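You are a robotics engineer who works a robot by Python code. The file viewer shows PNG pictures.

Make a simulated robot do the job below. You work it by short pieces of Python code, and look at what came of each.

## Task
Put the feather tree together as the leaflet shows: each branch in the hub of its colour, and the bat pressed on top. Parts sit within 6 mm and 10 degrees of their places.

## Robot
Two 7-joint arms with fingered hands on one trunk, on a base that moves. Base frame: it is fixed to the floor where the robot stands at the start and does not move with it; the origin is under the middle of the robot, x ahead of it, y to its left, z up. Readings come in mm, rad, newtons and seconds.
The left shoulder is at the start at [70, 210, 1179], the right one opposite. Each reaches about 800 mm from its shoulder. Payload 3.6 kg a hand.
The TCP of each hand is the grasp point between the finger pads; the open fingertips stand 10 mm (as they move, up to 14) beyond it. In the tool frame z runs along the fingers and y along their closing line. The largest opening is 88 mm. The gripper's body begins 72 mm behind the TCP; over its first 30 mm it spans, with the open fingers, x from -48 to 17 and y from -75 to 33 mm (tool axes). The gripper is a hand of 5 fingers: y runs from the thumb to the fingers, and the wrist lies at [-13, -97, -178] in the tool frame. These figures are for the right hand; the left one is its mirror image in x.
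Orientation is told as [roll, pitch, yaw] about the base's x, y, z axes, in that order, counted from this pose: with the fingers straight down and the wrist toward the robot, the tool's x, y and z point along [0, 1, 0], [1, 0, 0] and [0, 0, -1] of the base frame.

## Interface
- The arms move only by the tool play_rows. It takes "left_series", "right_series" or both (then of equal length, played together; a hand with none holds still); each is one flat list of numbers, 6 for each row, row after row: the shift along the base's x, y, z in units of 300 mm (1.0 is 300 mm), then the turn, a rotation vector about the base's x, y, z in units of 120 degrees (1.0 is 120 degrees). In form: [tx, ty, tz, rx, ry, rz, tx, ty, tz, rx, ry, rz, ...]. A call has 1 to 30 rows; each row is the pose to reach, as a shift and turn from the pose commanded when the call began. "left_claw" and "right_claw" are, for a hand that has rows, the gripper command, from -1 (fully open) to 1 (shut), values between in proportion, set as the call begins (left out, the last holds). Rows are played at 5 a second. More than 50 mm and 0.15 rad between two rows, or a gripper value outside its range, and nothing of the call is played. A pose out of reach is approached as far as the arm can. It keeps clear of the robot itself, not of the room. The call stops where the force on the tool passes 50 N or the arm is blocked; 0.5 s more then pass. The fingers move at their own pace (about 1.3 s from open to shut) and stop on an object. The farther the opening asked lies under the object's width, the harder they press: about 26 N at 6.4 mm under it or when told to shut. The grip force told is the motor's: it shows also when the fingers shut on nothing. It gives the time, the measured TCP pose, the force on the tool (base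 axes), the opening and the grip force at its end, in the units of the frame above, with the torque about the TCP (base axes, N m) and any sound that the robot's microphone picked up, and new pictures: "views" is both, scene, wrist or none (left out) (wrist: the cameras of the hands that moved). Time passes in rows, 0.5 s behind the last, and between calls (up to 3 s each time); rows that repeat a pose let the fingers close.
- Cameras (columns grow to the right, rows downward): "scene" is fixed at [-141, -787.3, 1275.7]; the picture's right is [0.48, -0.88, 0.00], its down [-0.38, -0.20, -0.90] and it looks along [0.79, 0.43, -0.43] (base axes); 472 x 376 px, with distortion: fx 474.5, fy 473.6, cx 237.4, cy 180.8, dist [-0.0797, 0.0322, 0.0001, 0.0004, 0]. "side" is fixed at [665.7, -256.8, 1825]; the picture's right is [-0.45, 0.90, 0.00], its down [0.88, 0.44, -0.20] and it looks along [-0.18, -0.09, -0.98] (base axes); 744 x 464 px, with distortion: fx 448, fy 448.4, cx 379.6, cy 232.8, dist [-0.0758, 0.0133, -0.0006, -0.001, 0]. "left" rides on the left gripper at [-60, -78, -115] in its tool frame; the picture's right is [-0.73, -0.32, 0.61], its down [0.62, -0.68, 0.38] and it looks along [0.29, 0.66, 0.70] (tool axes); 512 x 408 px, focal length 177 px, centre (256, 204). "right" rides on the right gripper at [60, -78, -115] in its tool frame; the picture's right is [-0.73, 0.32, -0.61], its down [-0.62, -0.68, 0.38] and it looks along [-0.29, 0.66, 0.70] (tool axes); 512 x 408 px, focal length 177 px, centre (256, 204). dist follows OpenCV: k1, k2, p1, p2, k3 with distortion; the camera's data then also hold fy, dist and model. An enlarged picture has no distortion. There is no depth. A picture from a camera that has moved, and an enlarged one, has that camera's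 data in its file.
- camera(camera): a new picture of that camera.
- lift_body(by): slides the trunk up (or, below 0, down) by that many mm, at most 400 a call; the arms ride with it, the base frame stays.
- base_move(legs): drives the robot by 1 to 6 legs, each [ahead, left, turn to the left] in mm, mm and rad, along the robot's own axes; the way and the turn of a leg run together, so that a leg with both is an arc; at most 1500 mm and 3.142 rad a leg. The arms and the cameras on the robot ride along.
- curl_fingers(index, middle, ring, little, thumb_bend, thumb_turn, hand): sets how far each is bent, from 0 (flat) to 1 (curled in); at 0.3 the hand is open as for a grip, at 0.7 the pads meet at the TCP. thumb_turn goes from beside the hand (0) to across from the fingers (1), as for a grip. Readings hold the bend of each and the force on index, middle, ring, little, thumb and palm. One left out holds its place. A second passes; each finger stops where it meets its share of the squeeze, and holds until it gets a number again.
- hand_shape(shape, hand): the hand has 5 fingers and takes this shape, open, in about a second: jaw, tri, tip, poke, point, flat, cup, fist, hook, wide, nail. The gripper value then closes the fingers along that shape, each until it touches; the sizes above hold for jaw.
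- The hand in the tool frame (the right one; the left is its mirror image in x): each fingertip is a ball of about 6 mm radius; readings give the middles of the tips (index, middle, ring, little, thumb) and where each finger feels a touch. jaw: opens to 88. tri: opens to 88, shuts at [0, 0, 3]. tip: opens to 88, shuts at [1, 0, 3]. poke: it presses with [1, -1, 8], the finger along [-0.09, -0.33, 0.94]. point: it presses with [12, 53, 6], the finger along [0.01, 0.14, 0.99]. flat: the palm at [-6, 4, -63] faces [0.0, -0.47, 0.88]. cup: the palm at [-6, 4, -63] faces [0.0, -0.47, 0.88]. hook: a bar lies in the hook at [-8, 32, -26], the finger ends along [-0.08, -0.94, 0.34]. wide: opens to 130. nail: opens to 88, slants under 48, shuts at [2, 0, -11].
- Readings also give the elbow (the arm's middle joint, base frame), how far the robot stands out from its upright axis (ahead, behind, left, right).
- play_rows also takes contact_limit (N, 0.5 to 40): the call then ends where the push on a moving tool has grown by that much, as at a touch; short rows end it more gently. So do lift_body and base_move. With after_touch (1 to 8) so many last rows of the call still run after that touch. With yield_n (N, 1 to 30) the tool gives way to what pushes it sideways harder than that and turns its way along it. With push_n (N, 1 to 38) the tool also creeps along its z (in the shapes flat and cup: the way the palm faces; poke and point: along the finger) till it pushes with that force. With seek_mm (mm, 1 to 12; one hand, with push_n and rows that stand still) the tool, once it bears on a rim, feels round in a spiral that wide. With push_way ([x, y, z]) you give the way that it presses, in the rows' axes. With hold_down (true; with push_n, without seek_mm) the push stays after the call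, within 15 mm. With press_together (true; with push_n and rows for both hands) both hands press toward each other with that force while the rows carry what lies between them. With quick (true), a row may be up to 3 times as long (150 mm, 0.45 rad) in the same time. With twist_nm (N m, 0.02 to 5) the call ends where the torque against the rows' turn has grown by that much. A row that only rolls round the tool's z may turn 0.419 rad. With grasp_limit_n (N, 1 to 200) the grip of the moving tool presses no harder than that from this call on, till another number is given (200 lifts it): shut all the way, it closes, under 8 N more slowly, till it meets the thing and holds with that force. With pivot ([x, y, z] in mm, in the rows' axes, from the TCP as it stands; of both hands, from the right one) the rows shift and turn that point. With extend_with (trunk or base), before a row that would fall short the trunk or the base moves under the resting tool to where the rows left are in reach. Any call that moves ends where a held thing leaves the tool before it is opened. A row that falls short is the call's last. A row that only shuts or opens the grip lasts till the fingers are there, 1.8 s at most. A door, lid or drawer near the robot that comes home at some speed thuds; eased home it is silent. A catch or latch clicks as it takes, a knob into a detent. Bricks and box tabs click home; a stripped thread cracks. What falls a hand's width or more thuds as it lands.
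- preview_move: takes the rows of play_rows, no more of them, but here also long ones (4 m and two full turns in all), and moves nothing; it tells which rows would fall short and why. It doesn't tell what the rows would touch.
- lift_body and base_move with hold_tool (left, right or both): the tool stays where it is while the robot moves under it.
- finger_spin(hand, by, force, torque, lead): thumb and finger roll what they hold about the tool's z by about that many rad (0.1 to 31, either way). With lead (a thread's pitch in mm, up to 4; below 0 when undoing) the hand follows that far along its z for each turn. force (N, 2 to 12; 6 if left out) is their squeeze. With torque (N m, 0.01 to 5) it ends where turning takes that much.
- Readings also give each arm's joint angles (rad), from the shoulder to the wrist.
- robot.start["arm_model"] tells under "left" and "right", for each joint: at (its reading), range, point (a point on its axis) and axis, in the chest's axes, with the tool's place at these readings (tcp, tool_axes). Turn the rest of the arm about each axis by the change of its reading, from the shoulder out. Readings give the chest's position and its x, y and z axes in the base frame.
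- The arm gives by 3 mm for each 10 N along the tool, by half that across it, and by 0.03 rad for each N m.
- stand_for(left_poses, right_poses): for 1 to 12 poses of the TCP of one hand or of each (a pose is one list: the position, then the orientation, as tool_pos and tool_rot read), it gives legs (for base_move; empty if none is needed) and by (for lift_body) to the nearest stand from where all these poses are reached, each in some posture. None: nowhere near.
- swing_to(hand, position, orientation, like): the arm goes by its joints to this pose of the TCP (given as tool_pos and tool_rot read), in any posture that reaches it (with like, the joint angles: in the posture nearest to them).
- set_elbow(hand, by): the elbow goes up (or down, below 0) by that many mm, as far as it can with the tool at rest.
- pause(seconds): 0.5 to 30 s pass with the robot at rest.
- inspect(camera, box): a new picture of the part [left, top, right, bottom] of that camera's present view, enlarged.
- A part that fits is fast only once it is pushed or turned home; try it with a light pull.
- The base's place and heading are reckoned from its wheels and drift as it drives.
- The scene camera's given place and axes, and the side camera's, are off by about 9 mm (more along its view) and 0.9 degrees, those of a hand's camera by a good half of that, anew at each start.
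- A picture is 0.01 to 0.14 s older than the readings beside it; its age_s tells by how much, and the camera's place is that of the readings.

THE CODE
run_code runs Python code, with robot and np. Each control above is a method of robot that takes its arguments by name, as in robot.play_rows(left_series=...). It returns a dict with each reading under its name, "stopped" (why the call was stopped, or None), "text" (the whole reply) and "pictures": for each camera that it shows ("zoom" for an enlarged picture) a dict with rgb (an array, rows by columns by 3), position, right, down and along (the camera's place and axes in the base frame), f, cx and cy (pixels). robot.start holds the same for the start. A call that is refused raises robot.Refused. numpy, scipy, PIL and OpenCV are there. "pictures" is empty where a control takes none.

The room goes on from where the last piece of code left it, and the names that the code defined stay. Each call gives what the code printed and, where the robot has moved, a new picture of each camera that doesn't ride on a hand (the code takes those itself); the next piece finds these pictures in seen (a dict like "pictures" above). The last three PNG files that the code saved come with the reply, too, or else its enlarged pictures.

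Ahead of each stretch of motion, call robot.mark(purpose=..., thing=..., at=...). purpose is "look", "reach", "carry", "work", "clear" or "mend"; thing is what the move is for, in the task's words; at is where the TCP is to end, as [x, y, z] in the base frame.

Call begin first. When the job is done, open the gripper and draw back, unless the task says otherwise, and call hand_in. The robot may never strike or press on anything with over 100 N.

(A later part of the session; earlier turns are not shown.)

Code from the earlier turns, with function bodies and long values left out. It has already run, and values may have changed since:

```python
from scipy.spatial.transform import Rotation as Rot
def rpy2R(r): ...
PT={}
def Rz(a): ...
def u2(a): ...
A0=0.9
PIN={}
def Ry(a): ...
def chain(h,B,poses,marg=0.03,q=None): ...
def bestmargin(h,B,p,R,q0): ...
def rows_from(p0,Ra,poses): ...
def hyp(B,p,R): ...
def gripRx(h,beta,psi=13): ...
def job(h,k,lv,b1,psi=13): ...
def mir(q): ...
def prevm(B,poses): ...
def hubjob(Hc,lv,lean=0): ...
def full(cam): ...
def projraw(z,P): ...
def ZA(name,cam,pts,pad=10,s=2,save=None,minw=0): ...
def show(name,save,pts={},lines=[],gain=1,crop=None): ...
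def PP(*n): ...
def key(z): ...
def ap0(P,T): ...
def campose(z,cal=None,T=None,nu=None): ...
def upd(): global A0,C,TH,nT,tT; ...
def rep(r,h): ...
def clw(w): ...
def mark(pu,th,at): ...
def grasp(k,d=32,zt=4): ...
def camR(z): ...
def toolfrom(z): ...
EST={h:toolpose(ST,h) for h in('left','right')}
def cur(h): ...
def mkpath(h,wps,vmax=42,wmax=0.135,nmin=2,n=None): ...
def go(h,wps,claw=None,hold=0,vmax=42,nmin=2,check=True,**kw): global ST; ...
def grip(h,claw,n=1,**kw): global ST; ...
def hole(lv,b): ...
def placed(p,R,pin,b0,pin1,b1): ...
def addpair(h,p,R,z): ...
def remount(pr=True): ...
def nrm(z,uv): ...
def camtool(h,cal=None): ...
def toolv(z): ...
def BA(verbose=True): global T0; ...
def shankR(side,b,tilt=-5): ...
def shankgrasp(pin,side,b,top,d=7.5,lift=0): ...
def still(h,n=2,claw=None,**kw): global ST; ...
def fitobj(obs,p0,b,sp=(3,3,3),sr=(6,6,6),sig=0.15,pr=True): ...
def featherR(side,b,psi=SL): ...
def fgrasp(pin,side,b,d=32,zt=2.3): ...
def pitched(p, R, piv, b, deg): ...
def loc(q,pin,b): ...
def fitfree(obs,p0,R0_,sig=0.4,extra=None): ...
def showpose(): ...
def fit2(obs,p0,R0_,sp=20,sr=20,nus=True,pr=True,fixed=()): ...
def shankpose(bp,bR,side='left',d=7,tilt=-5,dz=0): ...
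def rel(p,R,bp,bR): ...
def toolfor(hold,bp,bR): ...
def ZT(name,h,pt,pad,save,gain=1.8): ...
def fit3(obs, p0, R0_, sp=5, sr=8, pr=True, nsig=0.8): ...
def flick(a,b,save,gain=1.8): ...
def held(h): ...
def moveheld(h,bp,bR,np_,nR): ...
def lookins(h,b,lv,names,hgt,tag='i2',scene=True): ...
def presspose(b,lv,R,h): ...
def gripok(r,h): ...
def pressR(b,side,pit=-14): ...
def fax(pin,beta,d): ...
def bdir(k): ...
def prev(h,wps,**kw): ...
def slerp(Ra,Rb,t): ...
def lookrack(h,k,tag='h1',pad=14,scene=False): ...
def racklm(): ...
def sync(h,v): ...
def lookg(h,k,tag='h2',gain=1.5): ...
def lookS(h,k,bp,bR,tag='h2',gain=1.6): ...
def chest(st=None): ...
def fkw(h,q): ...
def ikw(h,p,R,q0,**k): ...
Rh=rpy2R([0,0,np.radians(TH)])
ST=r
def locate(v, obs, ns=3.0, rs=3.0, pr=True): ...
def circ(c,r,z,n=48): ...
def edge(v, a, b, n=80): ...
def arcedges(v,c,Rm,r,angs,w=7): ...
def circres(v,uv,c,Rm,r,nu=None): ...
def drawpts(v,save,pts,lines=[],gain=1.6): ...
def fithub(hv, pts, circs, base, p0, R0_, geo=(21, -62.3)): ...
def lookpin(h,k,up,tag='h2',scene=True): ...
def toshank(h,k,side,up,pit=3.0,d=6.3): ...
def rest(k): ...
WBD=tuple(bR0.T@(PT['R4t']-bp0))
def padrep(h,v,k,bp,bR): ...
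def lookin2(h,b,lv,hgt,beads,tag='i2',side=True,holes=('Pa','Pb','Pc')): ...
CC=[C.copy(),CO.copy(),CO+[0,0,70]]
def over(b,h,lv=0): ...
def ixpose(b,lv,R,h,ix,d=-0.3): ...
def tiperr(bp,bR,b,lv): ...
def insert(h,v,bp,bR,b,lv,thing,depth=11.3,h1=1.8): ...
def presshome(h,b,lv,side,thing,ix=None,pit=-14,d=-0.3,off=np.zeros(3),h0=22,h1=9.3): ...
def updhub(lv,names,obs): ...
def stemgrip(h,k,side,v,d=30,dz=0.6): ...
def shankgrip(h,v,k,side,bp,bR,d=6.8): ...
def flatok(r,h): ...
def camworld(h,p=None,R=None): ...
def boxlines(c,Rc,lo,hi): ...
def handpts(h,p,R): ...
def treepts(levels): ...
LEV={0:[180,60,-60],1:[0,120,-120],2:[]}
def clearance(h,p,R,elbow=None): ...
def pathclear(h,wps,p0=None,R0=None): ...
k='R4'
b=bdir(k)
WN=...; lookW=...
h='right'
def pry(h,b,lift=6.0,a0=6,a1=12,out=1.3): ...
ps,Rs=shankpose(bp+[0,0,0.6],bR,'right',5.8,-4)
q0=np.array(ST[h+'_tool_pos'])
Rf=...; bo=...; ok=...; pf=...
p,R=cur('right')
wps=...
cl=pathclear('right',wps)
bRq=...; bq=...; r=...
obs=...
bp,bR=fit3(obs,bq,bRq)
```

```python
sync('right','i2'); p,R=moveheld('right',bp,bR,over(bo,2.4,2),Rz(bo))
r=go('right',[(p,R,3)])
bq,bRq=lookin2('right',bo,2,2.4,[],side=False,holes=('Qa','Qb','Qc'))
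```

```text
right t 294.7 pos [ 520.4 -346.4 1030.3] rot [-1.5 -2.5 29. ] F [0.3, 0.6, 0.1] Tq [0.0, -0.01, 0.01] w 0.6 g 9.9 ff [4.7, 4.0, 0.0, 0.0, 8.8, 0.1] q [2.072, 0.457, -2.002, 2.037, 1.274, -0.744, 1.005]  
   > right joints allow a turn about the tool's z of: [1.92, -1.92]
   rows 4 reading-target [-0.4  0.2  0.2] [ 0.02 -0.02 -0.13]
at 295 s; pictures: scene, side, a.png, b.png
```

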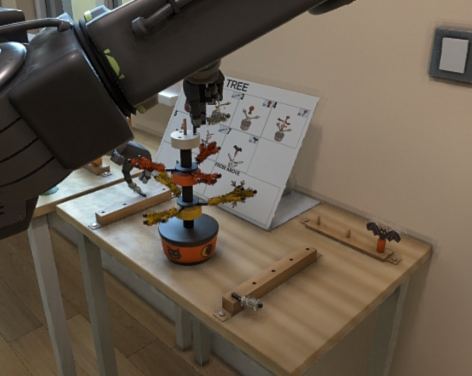

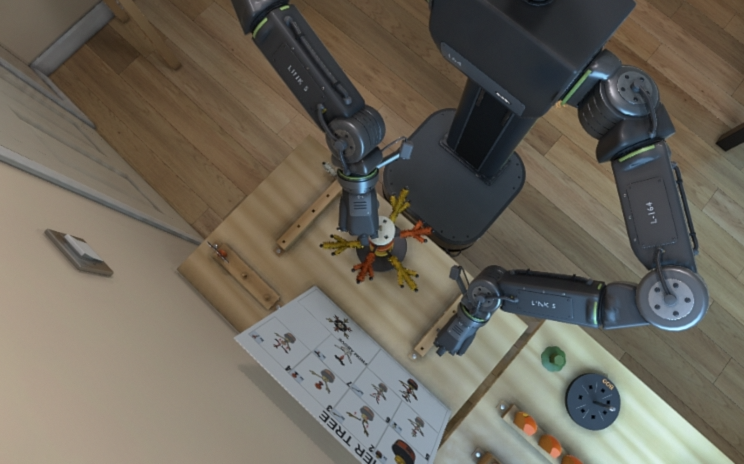

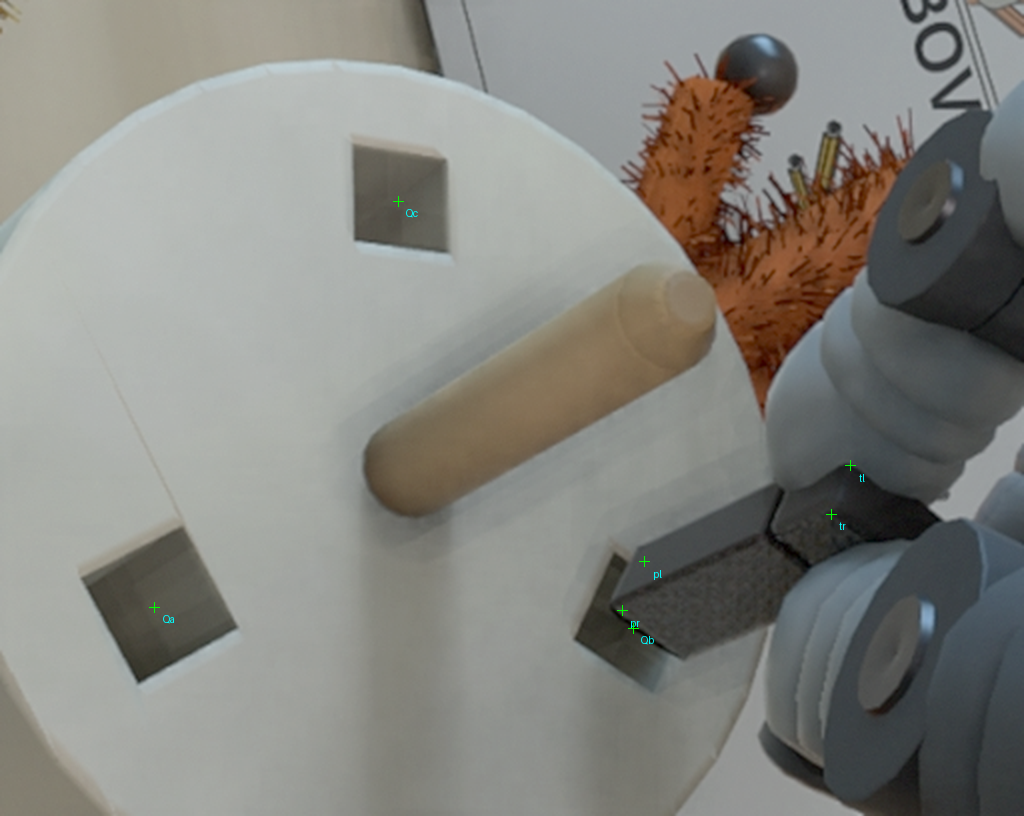

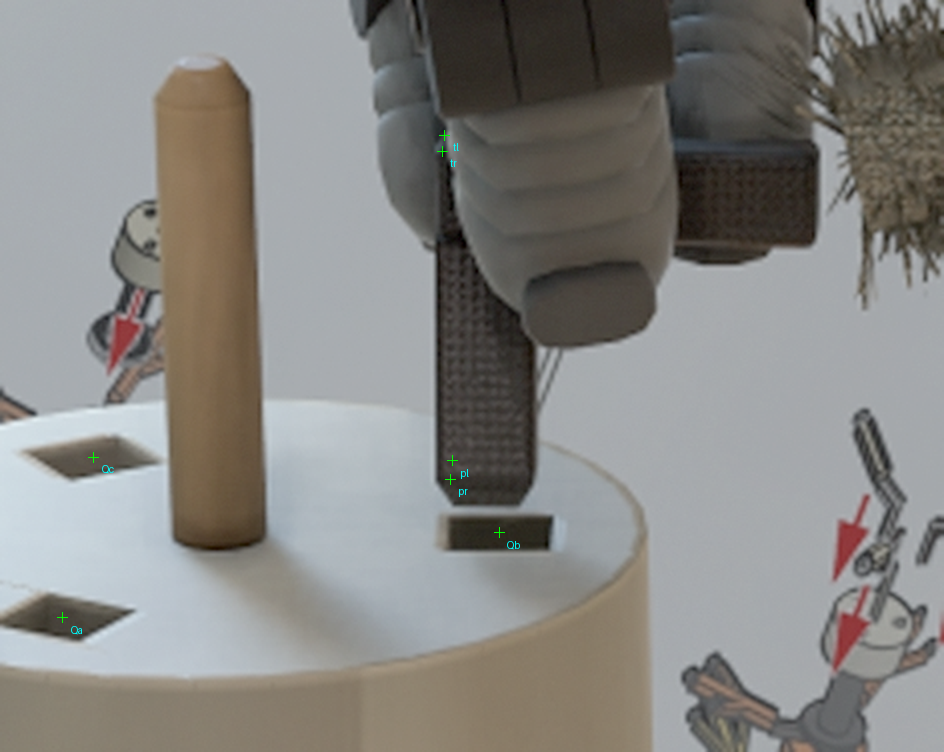

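```python
obs=[('i2','Qa',(160,604),0.25),('i2','Qb',(635,618),0.3),('i2','Qc',(401,200),0.25),('i2','tl',(845,464),0.5),('i2','jl',(781,488),0.3),('i2','jr',(767,532),0.3),('i2','jor',(810,568),0.3),('i2','pl',(639,546)),('i2','pr',(611,605)),('i2','por',(684,659)),
('i2s','pr',(437,484),0.3),('i2s','por',(536,481),0.3),('i2s','cr',(452,505),0.3),('i2s','cor',(522,505),0.3),('i2s','jr',(436,249),0.4),('i2s','bfr',(817,246),0.4)]
bp,bR=fit3(obs,bq,bRq,sr=2); e=tiperr(bp,bR,bo,2); print(e)
if np.hypot(e[0],e[1])<1.6:
    r=insert('right','i2',bp,bR,bo,2,'white branch',depth=12,h1=min(1.8,e[2]-0.5))
    bq,bRq=lookin2('right',bo,2,-11.3,[],side=False,holes=('Qa','Qb','Qc'))
```

```text
origin [ 517.71 -340.55 1026.46] tip [ 517.81 -340.51 1006.66] yaw,pitch(tip down),roll [-59.87  -0.06   0.32] narrow 0.7 sd [0.3  0.2  0.18 0.75 0.55 1.37] 
  res/sig [-0.5 -0.6 -0.4  1.  -0.5 -0.4 -0.6 -1.   0.5 -1.6 -1.4  0.3  4.2  3.7 -0.6  1.1  0.1 -0.6 -0.3 -1.6  0.9  0.2 -0.8  0.8  1.   0.7 -0.5  0.7 -0.3
 -1.  -2.1 -0.8]
[-0.51  0.09  2.06]
right t 296.3 pos [ 521.7 -346.8 1018.4] rot [-1.4 -1.9 30. ] F [0.3, 0.5, -0.2] Tq [0.02, 0.0, 0.0] w 0.3 g 10.0 ff [4.5, 4.4, 0.1, 0.0, 9.0, 0.0] q [2.042, 0.454, -2.014, 2.03, 1.253, -0.731, 0.988]  
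   > right joints allow a turn about the tool's z of: [1.92, -1.92]
   rows 7 reading-target [ 0.1 -0.1  3.6] [-0.06  0.22 -0.22]
touch-tip z [0.5, 0.6, 1.4]
at 296 s; pictures: scene, side, a.png, b.png
```

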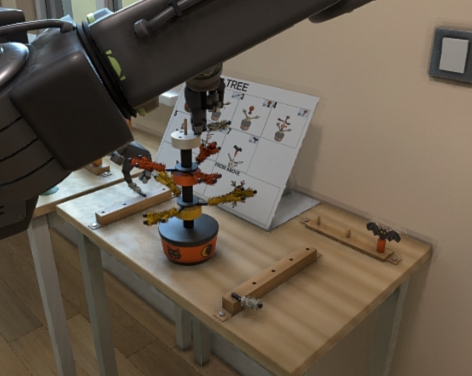

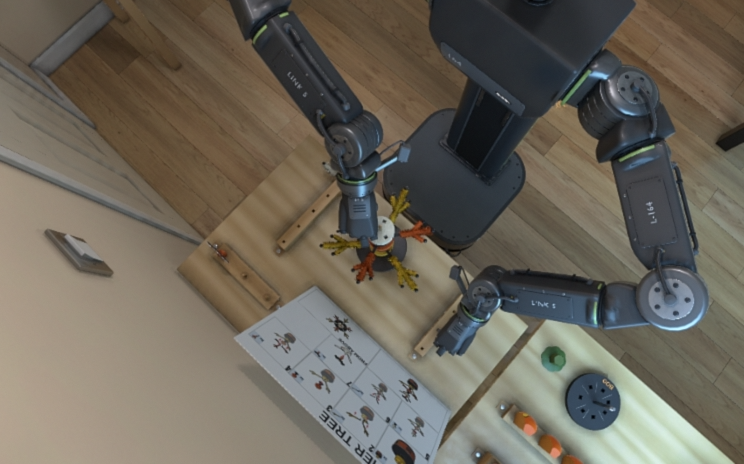

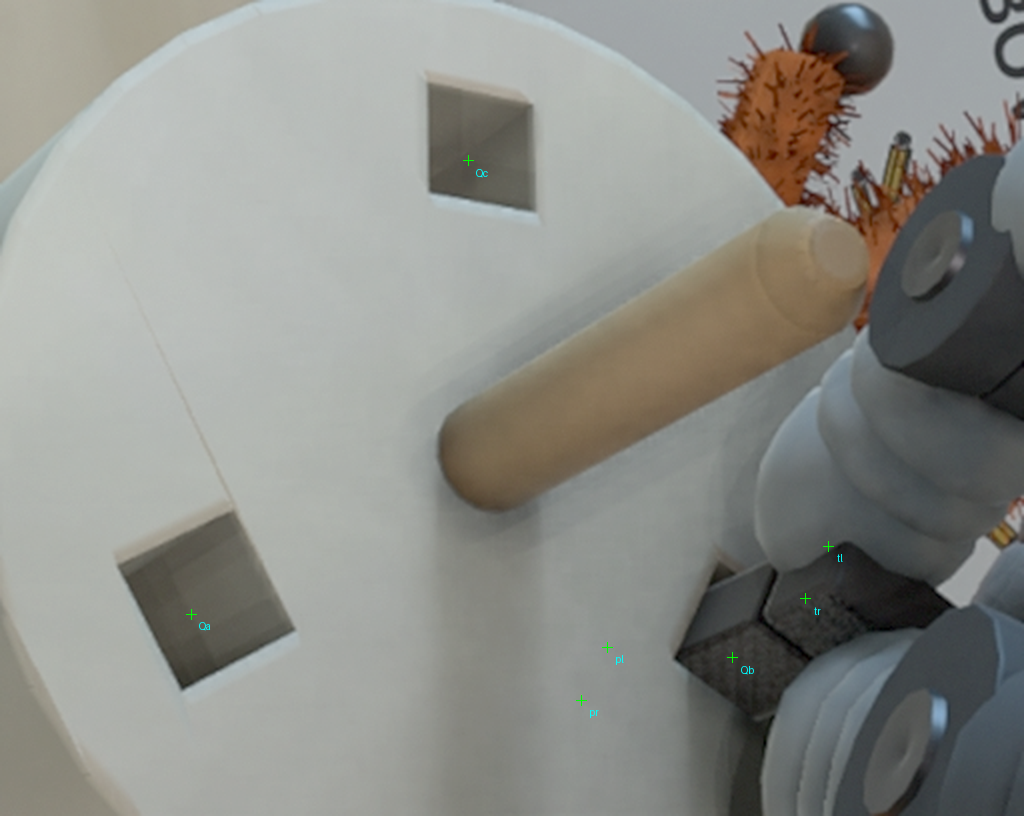

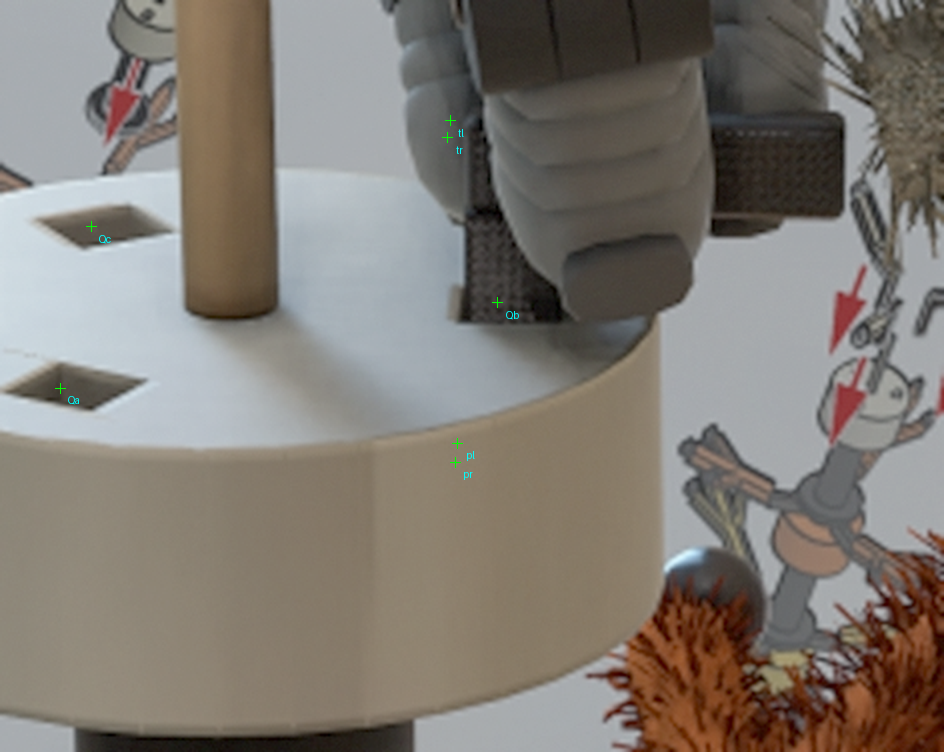

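```python
locate('i2',[('Qa',(207,600)),('Qc',(483,148))],ns=1.5,rs=1.5); sync('right','i2')
r=presshome('right',bo,2,'right','white branch',pit=-10,d=1.3,h0=21.5,h1=9.0)
bq,bRq=lookin2('right',bo,2,-16.3,[],side=False,holes=('Qa','Qb','Qc'))
```

```text
nu [-0.7  0.6 -0.  -0.1 -0.1 -0. ] res [ 0.1 -0.  -0.2  0.1] tool [ 521.61 -346.65 1015.02]
right t 298.6 pos [ 519.4 -351.3 1033. ] rot [-10.   -3.8  31.9] F [0.0, -0.2, 0.3] Tq [0.01, -0.01, 0.0] w 12.4 g 0.0 ff [0.0, 0.0, 0.0, 0.1, 0.0, 0.0] q [2.098, 0.435, -2.009, 2.093, 1.138, -0.819, 1.04]  
   > right joints allow a turn about the tool's z of: [1.745, -1.92]
   rows 5 reading-target [-0.4 -2.4  0.8] [-0.01  0.11 -0.04]
right t 301.5 pos [ 518.3 -350.4 1021.6] rot [-10.   -3.7  32.1] F [0.6, -0.3, 1.0] Tq [-0.01, -0.03, 0.01] w 0.0 g 9.0 ff [0.1, 0.1, 0.0, 0.1, 0.1, 0.0] q [2.084, 0.426, -2.032, 2.096, 1.093, -0.808, 1.077] STOP stopped in row 7 (right hand): the force on the tool changed by as much as was asked; the commanded pose now lies on the row's line, as far along as the tool got
   > right joints allow a turn about the tool's z of: [1.745, -0.349]
   > stopped in row 7 (right hand): the force on the tool changed by as much as was asked; the commanded pose now lies on the row's line, as far along as the tool got
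   rows 7 reading-target [-1.5 -1.5  3.9] [-0.07  0.21  0.19]
at 303 s; pictures: scene, side, a.png, b.png
```

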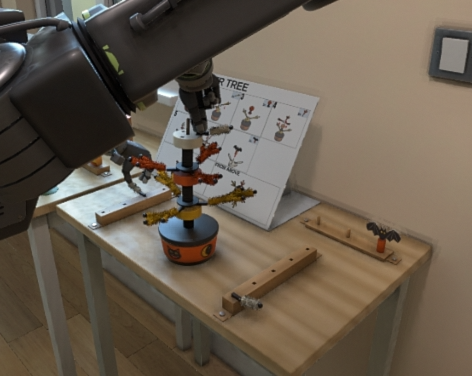

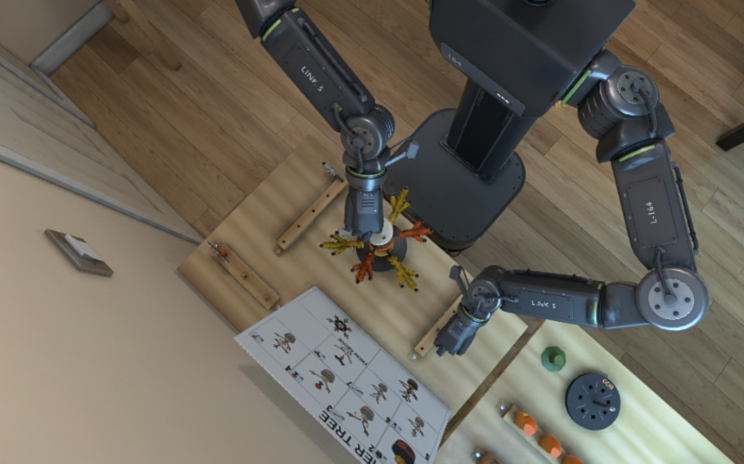

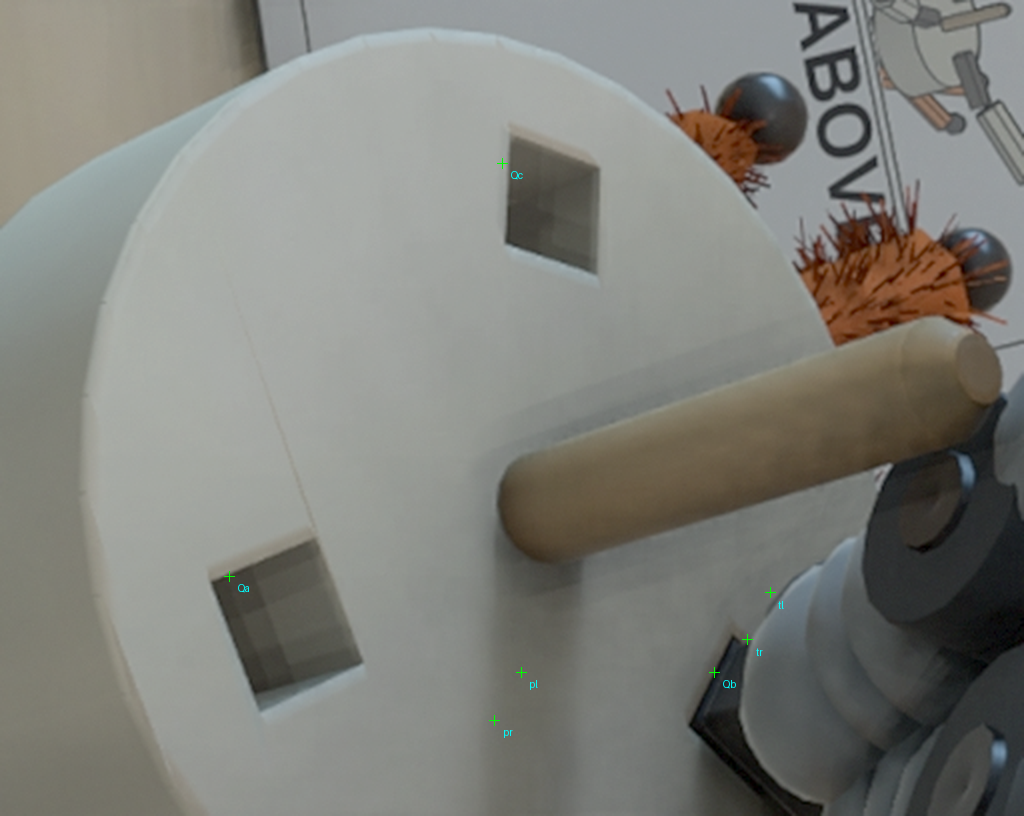

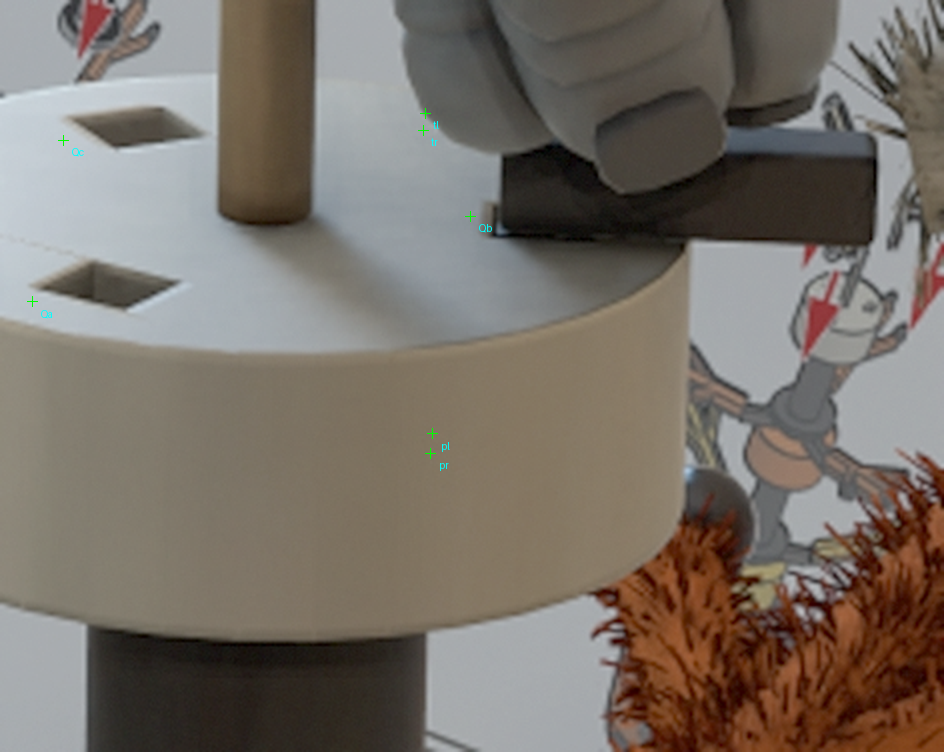

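```python
LEV[2]=[-60]
b3=180+A0
pf,Rf=shankpose(over(b3,-12,2),Rz(b3),'right',6,-4)
q=np.array(ST['right_joint angles'])
for t in np.linspace(0,1,7):
    p,R=cur('right'); Rt_=Rz(-121*t)@rpy2R([0,np.radians(-4),np.radians(32)]); q,e,m=ikw('right',pf+[0,0,20],Rt_,q); print(round(32-121*t),q.round(2),round(e,4),round(m,2),fkw('right',q)[2][3].round(0))
def longprev(h,wps):
    p0,R0=cur(h); Y=[np.r_[(w[0]-p0)/300,Rot.from_matrix(w[1]@R0.T).as_rotvec()/np.radians(120)] for w in wps]
    t=robot.preview_move(**{h+'_series':[float(v) for v in np.ravel(Y)]})['text']; print(t.split('\n')[0][:700])
k='R1'; b=bdir(k); pg,Rg=fgrasp(PIN[k],'right',b,30.5); p,R=cur('right')
ps,Rs=shankpose(rest(k)[0]+[0,0,8],Rz(b)@Ry(4),'right',5.8,-4)
Rp=pressR(b3,'right',-10); pp=ixpose(b3,2,Rp,10,np.array([7,2.4,3.1]),1.3)
longprev('right',[(p+[0,0,30],R),(np.array([470,-520,1020.]),slerp(R,Rg,.6)),(pg+[-10,-10,60],Rg),(pg,Rg),(ps,Rs),(ps+[0,0,60],Rs),(np.array([400,-470,1000.]),slerp(Rs,Rf,0.4)),(pf+[-20,-20,40],Rf),(pf,Rf),(pp+[0,0,14],Rp),(pp,Rp)])
print(clearance('right',pg,Rg),clearance('right',ps,Rs),clearance('left',pg,Rg))
```

```text
32 [ 1.95  0.52 -1.84  2.16  1.19 -0.85  1.03] 0.0 0.36 [ 294. -660. 1269.]
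12 [ 2.06  0.4  -1.91  2.19  1.09 -1.05  1.53] 0.0 0.32 [ 305. -628. 1300.]
-8 [ 2.25  0.2  -2.05  2.16  1.22 -1.12  1.95] 0.0 0.3 [ 303. -565. 1354.]
-28 [ 2.39 -0.   -2.12  2.06  1.48 -1.16  2.21] 0.0 0.25 [ 296. -500. 1384.]
-49 [ 2.45 -0.16 -2.17  1.91  1.76 -1.23  2.36] 0.0 0.18 [ 292. -450. 1391.]
-69 [ 2.46 -0.28 -2.23  1.74  2.04 -1.34  2.47] 0.0 0.08 [ 294. -414. 1383.]
-89 [ 2.47 -0.4  -2.35  1.56  2.34 -1.41  2.55] 0.0089 0.0 [ 292. -381. 1374.]
right hand would fall short: row 7, 8, 9, 10, 11 (row 7: joint 4, 6 at its end (1 is at the shoulder); short by 103.0 mm and 0.367 rad; no clear posture reaches the last pose from here; it does with the base 71.0 mm ahead and 71.0 to the left; it does with the tool turned by [0.262, 0.0, -0.052] rad about the base axes; with extend_with the robot looks for a place from which the rows are in reach)
(np.float64(68.5), 'cam', 'L0_180') (np.float64(84.4), 'cam', 'L0_180') (np.float64(83.6), 'wrist', 'L0_180')
at 305 s; pictures: scene, side
```

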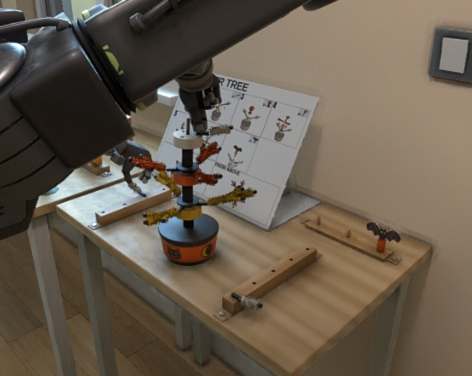

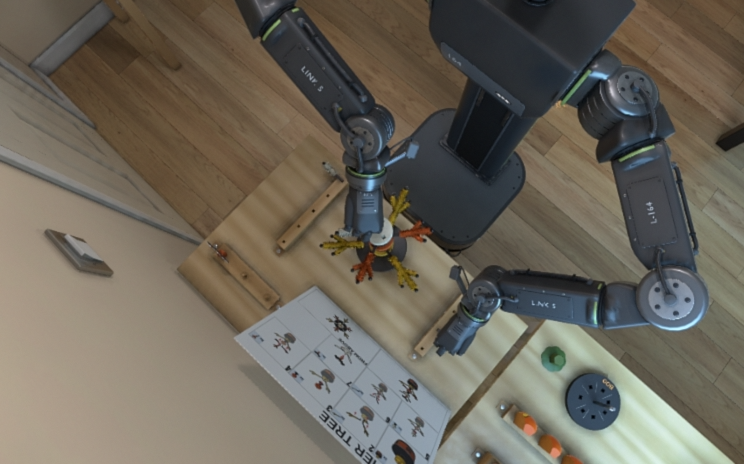

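```python
p,R=cur('right'); wait=np.array([605,-570,1030.])
wps=[(p+[1,-3,30],R,16),(np.array([555,-440,1062.]),slerp(R,Rh,0.45)),(wait,Rh)]
mark('clear','white branch',wait)
r=go('right',wps,claw=clw(24),hold=1); print(r['right_elbow'])
lookW()
lookrack('left','L3',tag='u1')
```

```text
right t 308.5 pos [ 603.9 -568.4 1027.6] rot [  0.1   0.1 -15.9] F [0.6, 0.2, -0.3] Tq [0.02, 0.01, -0.05] w 23.2 g 0.1 ff [0.0, 0.1, 0.0, 0.1, 0.0, 0.1] q [2.066, 0.651, -2.143, 1.695, 1.323, -0.937, 1.171]  
   > right joints allow a turn about the tool's z of: [1.222, -1.745]
   rows 13 reading-target [-1.1  1.6 -2.4] [ 0.07  0.04 -0.02]
[255.2, -693.7, 1278.4]
at 308 s; pictures: scene, side, b.png, c.png, a.png
```

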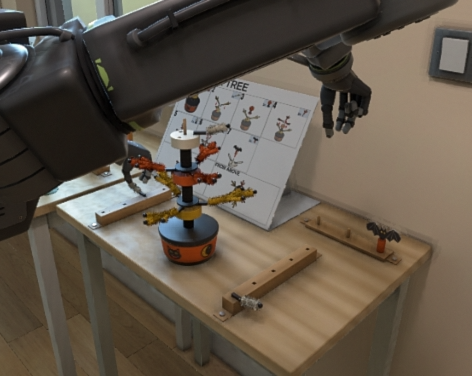

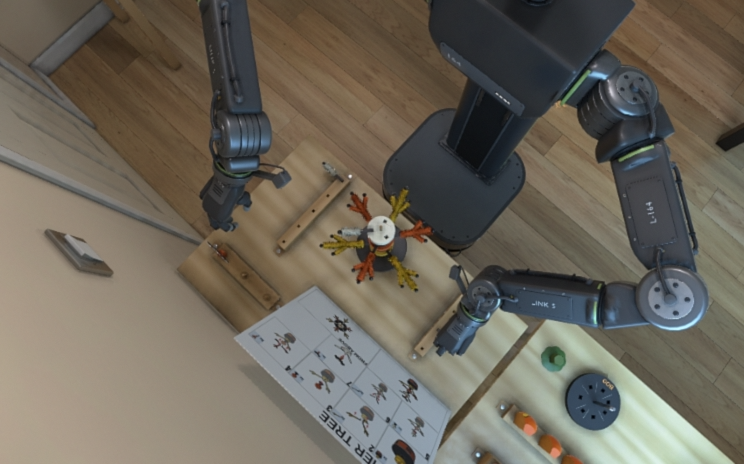

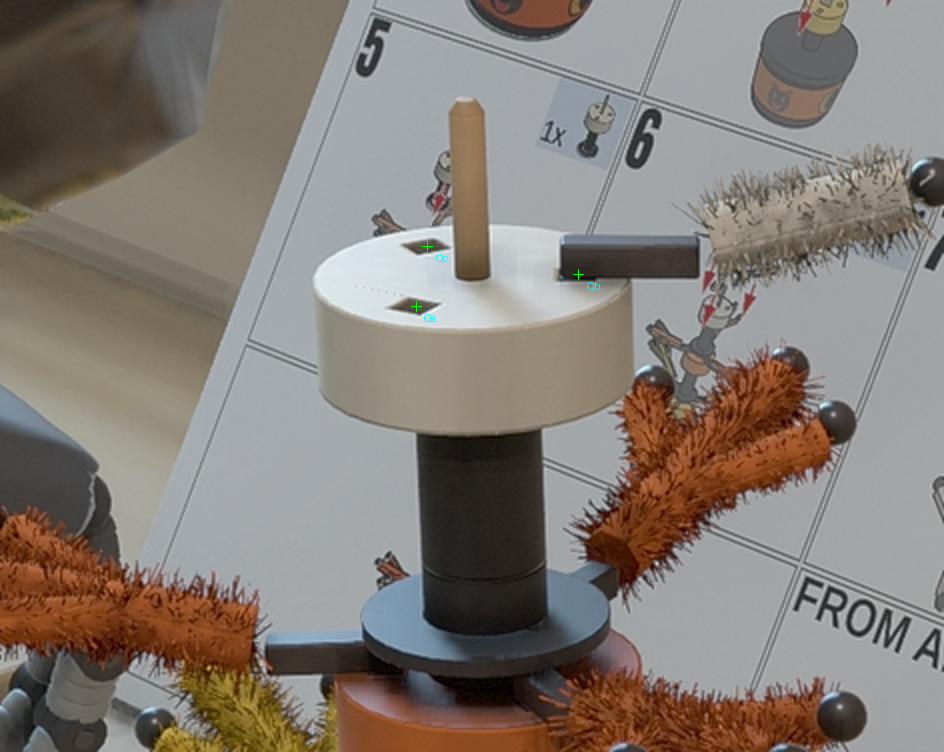

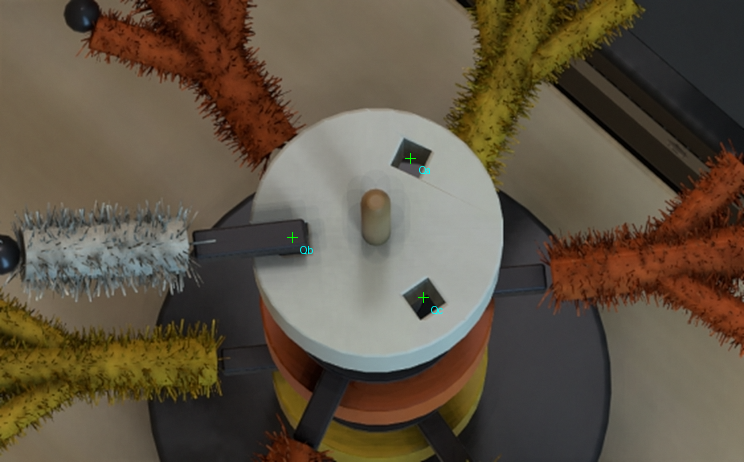

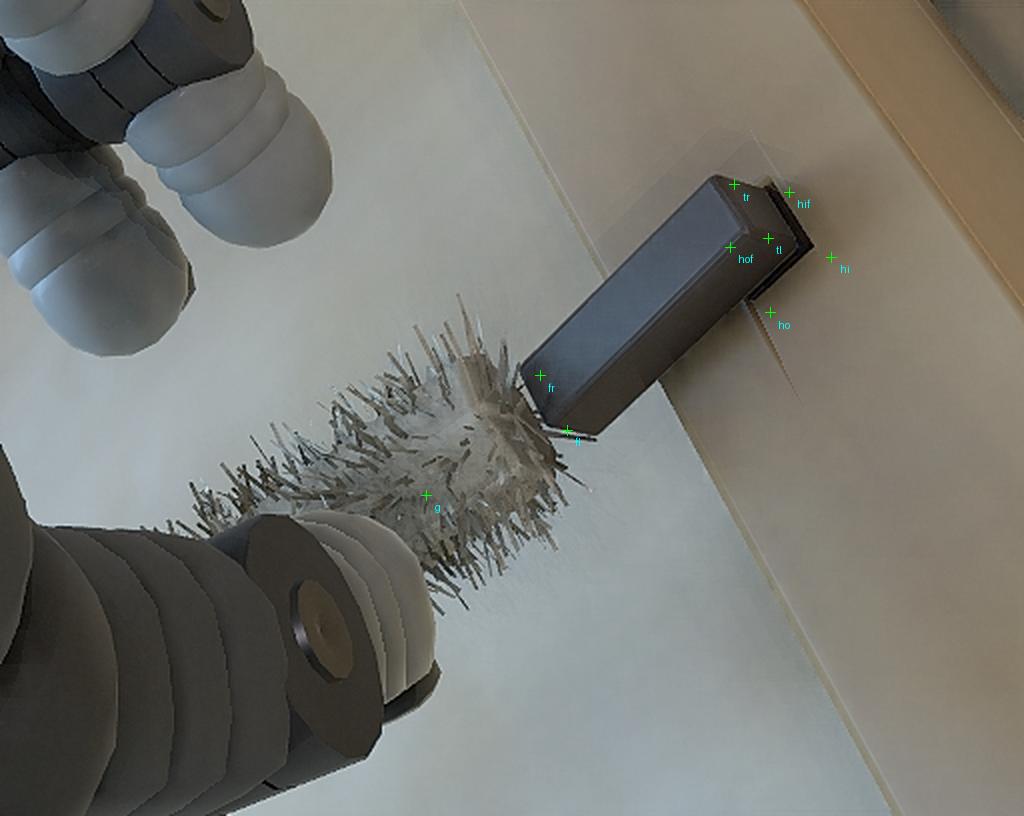

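```python
updhub(2,WN,{'Qa':[('sdW',(412,158)),('scW',(414,306))],'Qc':[('sdW',(424,298)),('scW',(425,246))]})
k='L3'; b=bdir(k); h='left'
pt,Rt=locate('u1',[('L3hi',(814,247)),('L3hif',(769,177)),('L3ho',(751,303))],ns=1.2,rs=1.5); print(ST['left_tool_pos'],ST['left_fingertips'])
TN=lambda h,w: np.array([[-7,w,3.0],[7,w,3.0],[0,-w+0.4,2.7]])*([1,1,1] if h=='left' else [-1,1,1])
tt=pt+TN('left',16.2)@Rt.T
ZA('u1s','scene',[tt[0],tt[1],tt[2],PT['L3hi'],PT['L3t']],6,2)
show('u1s','b.png',{'I':tt[0],'M':tt[1],'T':tt[2]}|{n:PT[n] for n in('L3t','L3hi','L3ho','L3hif')},gain=1.5)
```

```text
hub 2 shift [-0.15  0.29 -0.01] {'Qa': array([ 0.1,  0. , -0.1]), 'Qc': array([-0.1, -0. ,  0.1])}
nu [ 1.3  0.8  0.1 -0.2  0.3  0. ] res [-0.5 -0.6  0.6  1.3  0.1 -0.7] tool [ 625.23 -102.63  816.55]
[626.7, -103.5, 816.8] [[-6.7, 16.7, 4.5], [6.9, 15.9, 4.1], [22.1, -5.7, -45.9], [30.4, -6.2, -52.1], [0.0, -16.0, 3.3]]
at 308 s; pictures: b.png
```

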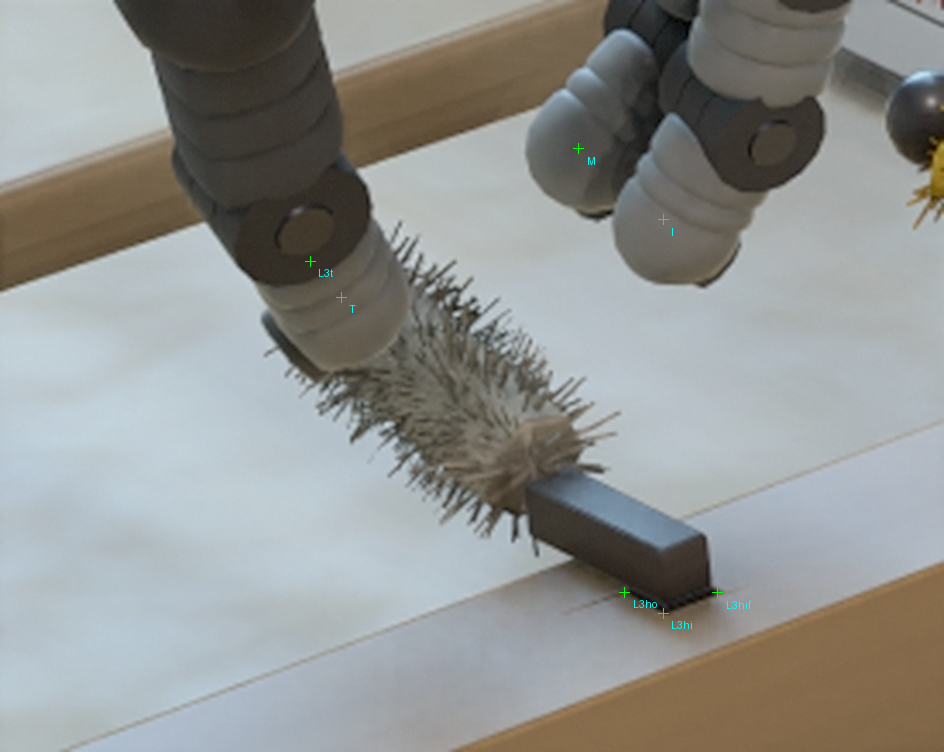

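```python
def stemgrip(h,k,side,d=30.5,dz=-0.4):
    b=bdir(k); pg,Rg=fgrasp(PIN[k],side,b,d); pg=pg+[0,0,dz]
    off=cur(h)[0]-np.array(ST[h+'_tool_pos']); mark('reach','white branch',pg)
    r=go(h,[(pg-9*Rg[:,2],Rg,10),(pg,Rg,6)],claw=clw(19))
    e=np.array(r[h+'_tool_pos'])+off-pg; l=Rz(b).T@e; print('landed',l)
    EST[h]=(pg+e,Rg)
    if abs(l[2])>1.3 or abs(l[0])>2.2 or abs(l[1])>2.2: r=go(h,[(pg,Rg,2)],nmin=2)
    mark('work','white branch',pg+[0,0,7])
    r=still(h,2,claw=1,grasp_limit_n=12); return gripok(r,h)
EST[h]=(pt+np.array([0.8,0.4,-0.9]),cur(h)[1])
ok=stemgrip(h,k,'left')
if ok:
    r=pry(h,b,lift=5.5,out=1.0); gripok(r,h)
lookpin(h,k,7)
```

```text
left t 309.8 pos [ 627.4 -101.5  797.9] rot [ 12.8  -3.7 -16.7] F [0.1, 0.0, -0.2] Tq [-0.04, -0.01, 0.03] w 17.9 g 0.1 ff [0.0, 0.0, 0.1, 0.0, 0.1, 0.0] q [1.491, 1.016, -2.162, 1.95, 0.34, -0.97, 1.487]  
   > left joints allow a turn about the tool's z of: [0.698, -1.396]
   rows 5 reading-target [ 0.3 -2.5  3.1] [-0.    0.18 -0.03]
landed [-1.28 -0.03  1.95]
left t 310.5 pos [627.9 -99.6 796.1] rot [ 12.6  -3.7 -16.8] F [0.2, -0.1, -0.6] Tq [-0.02, 0.02, -0.01] w 17.9 g 0.1 ff [0.0, 0.0, 0.1, 0.0, 0.0, 0.0] q [1.487, 1.018, -2.162, 1.946, 0.335, -0.965, 1.489]  
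   > left joints allow a turn about the tool's z of: [0.698, -1.571]
   rows 2 reading-target [ 0.8 -0.6  1.3] [-0.15  0.29 -0.1 ]
left t 311.8 pos [627.8 -99.3 795.8] rot [ 12.7  -3.7 -16.6] F [0.6, 0.0, -0.1] Tq [0.0, 0.01, 0.03] w 7.9 g 11.8 ff [4.7, 4.5, 0.1, 0.1, 9.5, 0.1] q [1.485, 1.018, -2.162, 1.946, 0.335, -0.965, 1.489]  
   > left joints allow a turn about the tool's z of: [0.698, -1.571]
   tips [[-8.4, 8.0, 2.4], [7.4, 7.7, 2.4], [21.7, -6.3, -50.4], [30.6, -6.7, -55.6], [0.4, -8.6, 2.5]] touch [[-8.3, 4.9, 2.1], [7.2, 5.2, 0.9], None, None, [0.2, -4.5, 1.2]] meanF [0.26, -0.01, -0.18]
touch-tip z [-0.3, -1.5, -1.3]
left t 313.7 pos [627.6 -97.6 798.6] rot [  0.9  -3.8 -16.2] F [-0.7, -2.0, -2.1] Tq [0.04, 0.03, 0.0] w 6.8 g 12.1 ff [5.1, 3.9, 0.0, 0.0, 9.4, 0.0] q [1.473, 1.124, -2.124, 1.923, 0.375, -0.721, 1.503]  
   > left joints allow a turn about the tool's z of: [0.524, -2.269]
   rows 7 reading-target [ 0.1 -0.1 -1.8] [ 0.12  0.19 -0.34]
touch-tip z [0.5, -2.3, -1.1]
at 314 s; pictures: scene, side, a.png, b.png
```

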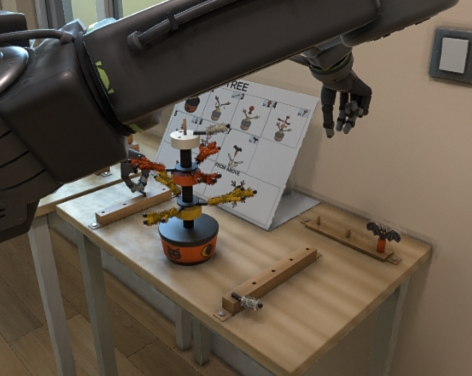

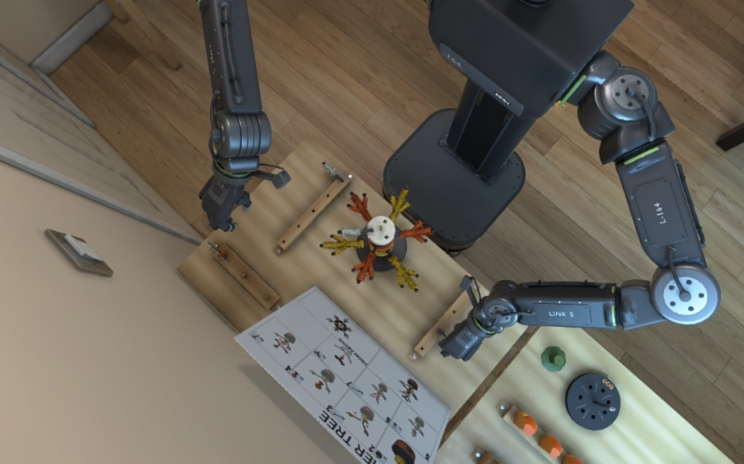

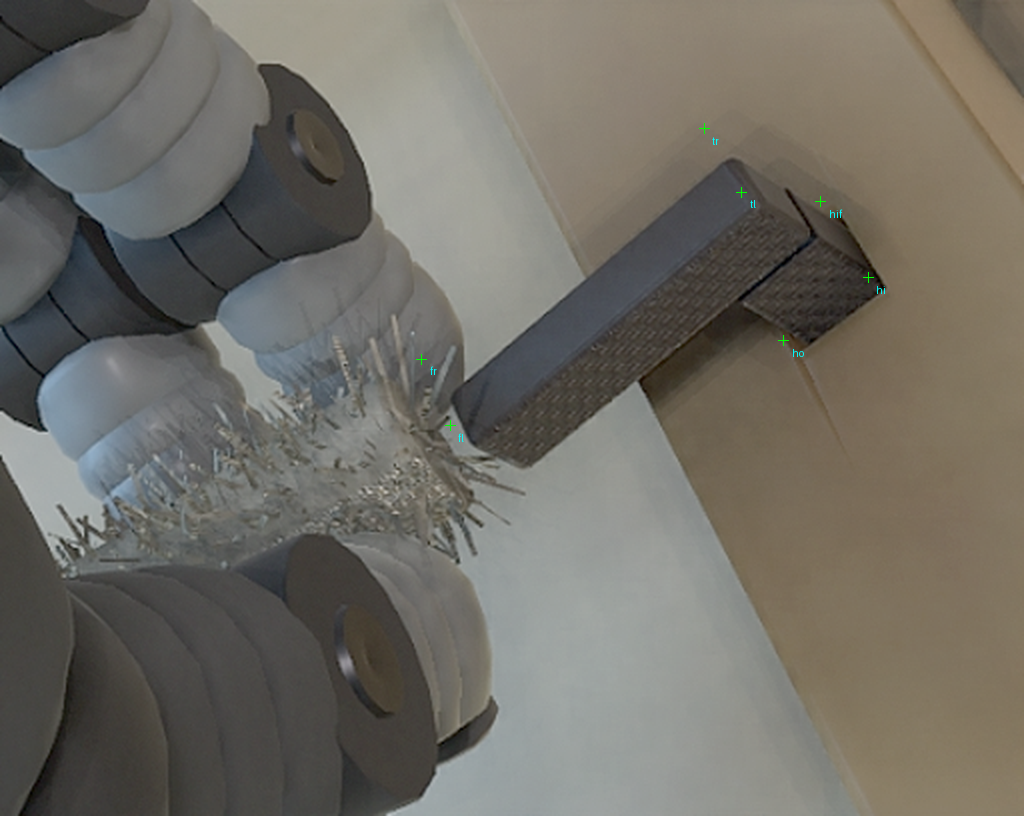

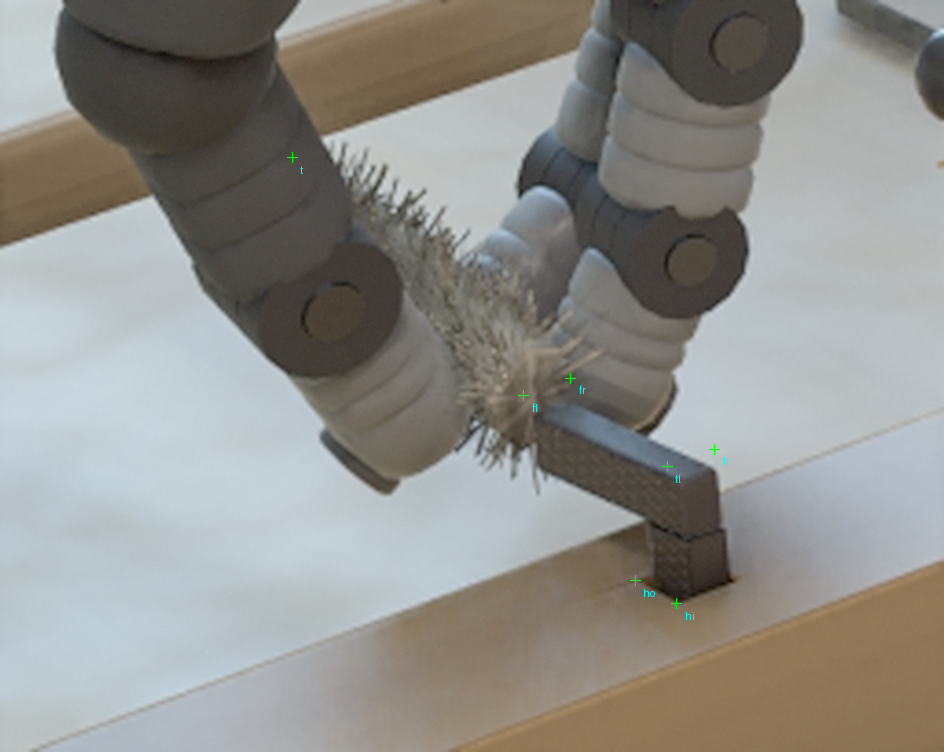

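```python
p,R=cur(h); piv=p+R@[0,0,2.8]; pa,Ra=pitched(p,R,piv,b,1.5)
r=go(h,[(pa+[0,0,2.3],Ra,1.5)],nmin=2); gripok(r,h)
lookpin(h,k,7)
```

```text
left t 314.6 pos [628.5 -96.3 802. ] rot [ -0.5  -3.7 -15.6] F [0.0, -0.9, 0.5] Tq [-0.02, 0.0, 0.0] w 6.5 g 11.3 ff [4.7, 4.8, 0.0, 0.0, 9.6, 0.1] q [1.48, 1.138, -2.121, 1.923, 0.394, -0.7, 1.497]  
   > left joints allow a turn about the tool's z of: [0.524, -2.269]
   rows 2 reading-target [ 1.   1.1 -0.7] [0.25 0.21 0.13]
touch-tip z [-1.7, -1.0, -0.7]
at 315 s; pictures: scene, side, a.png, b.png
```

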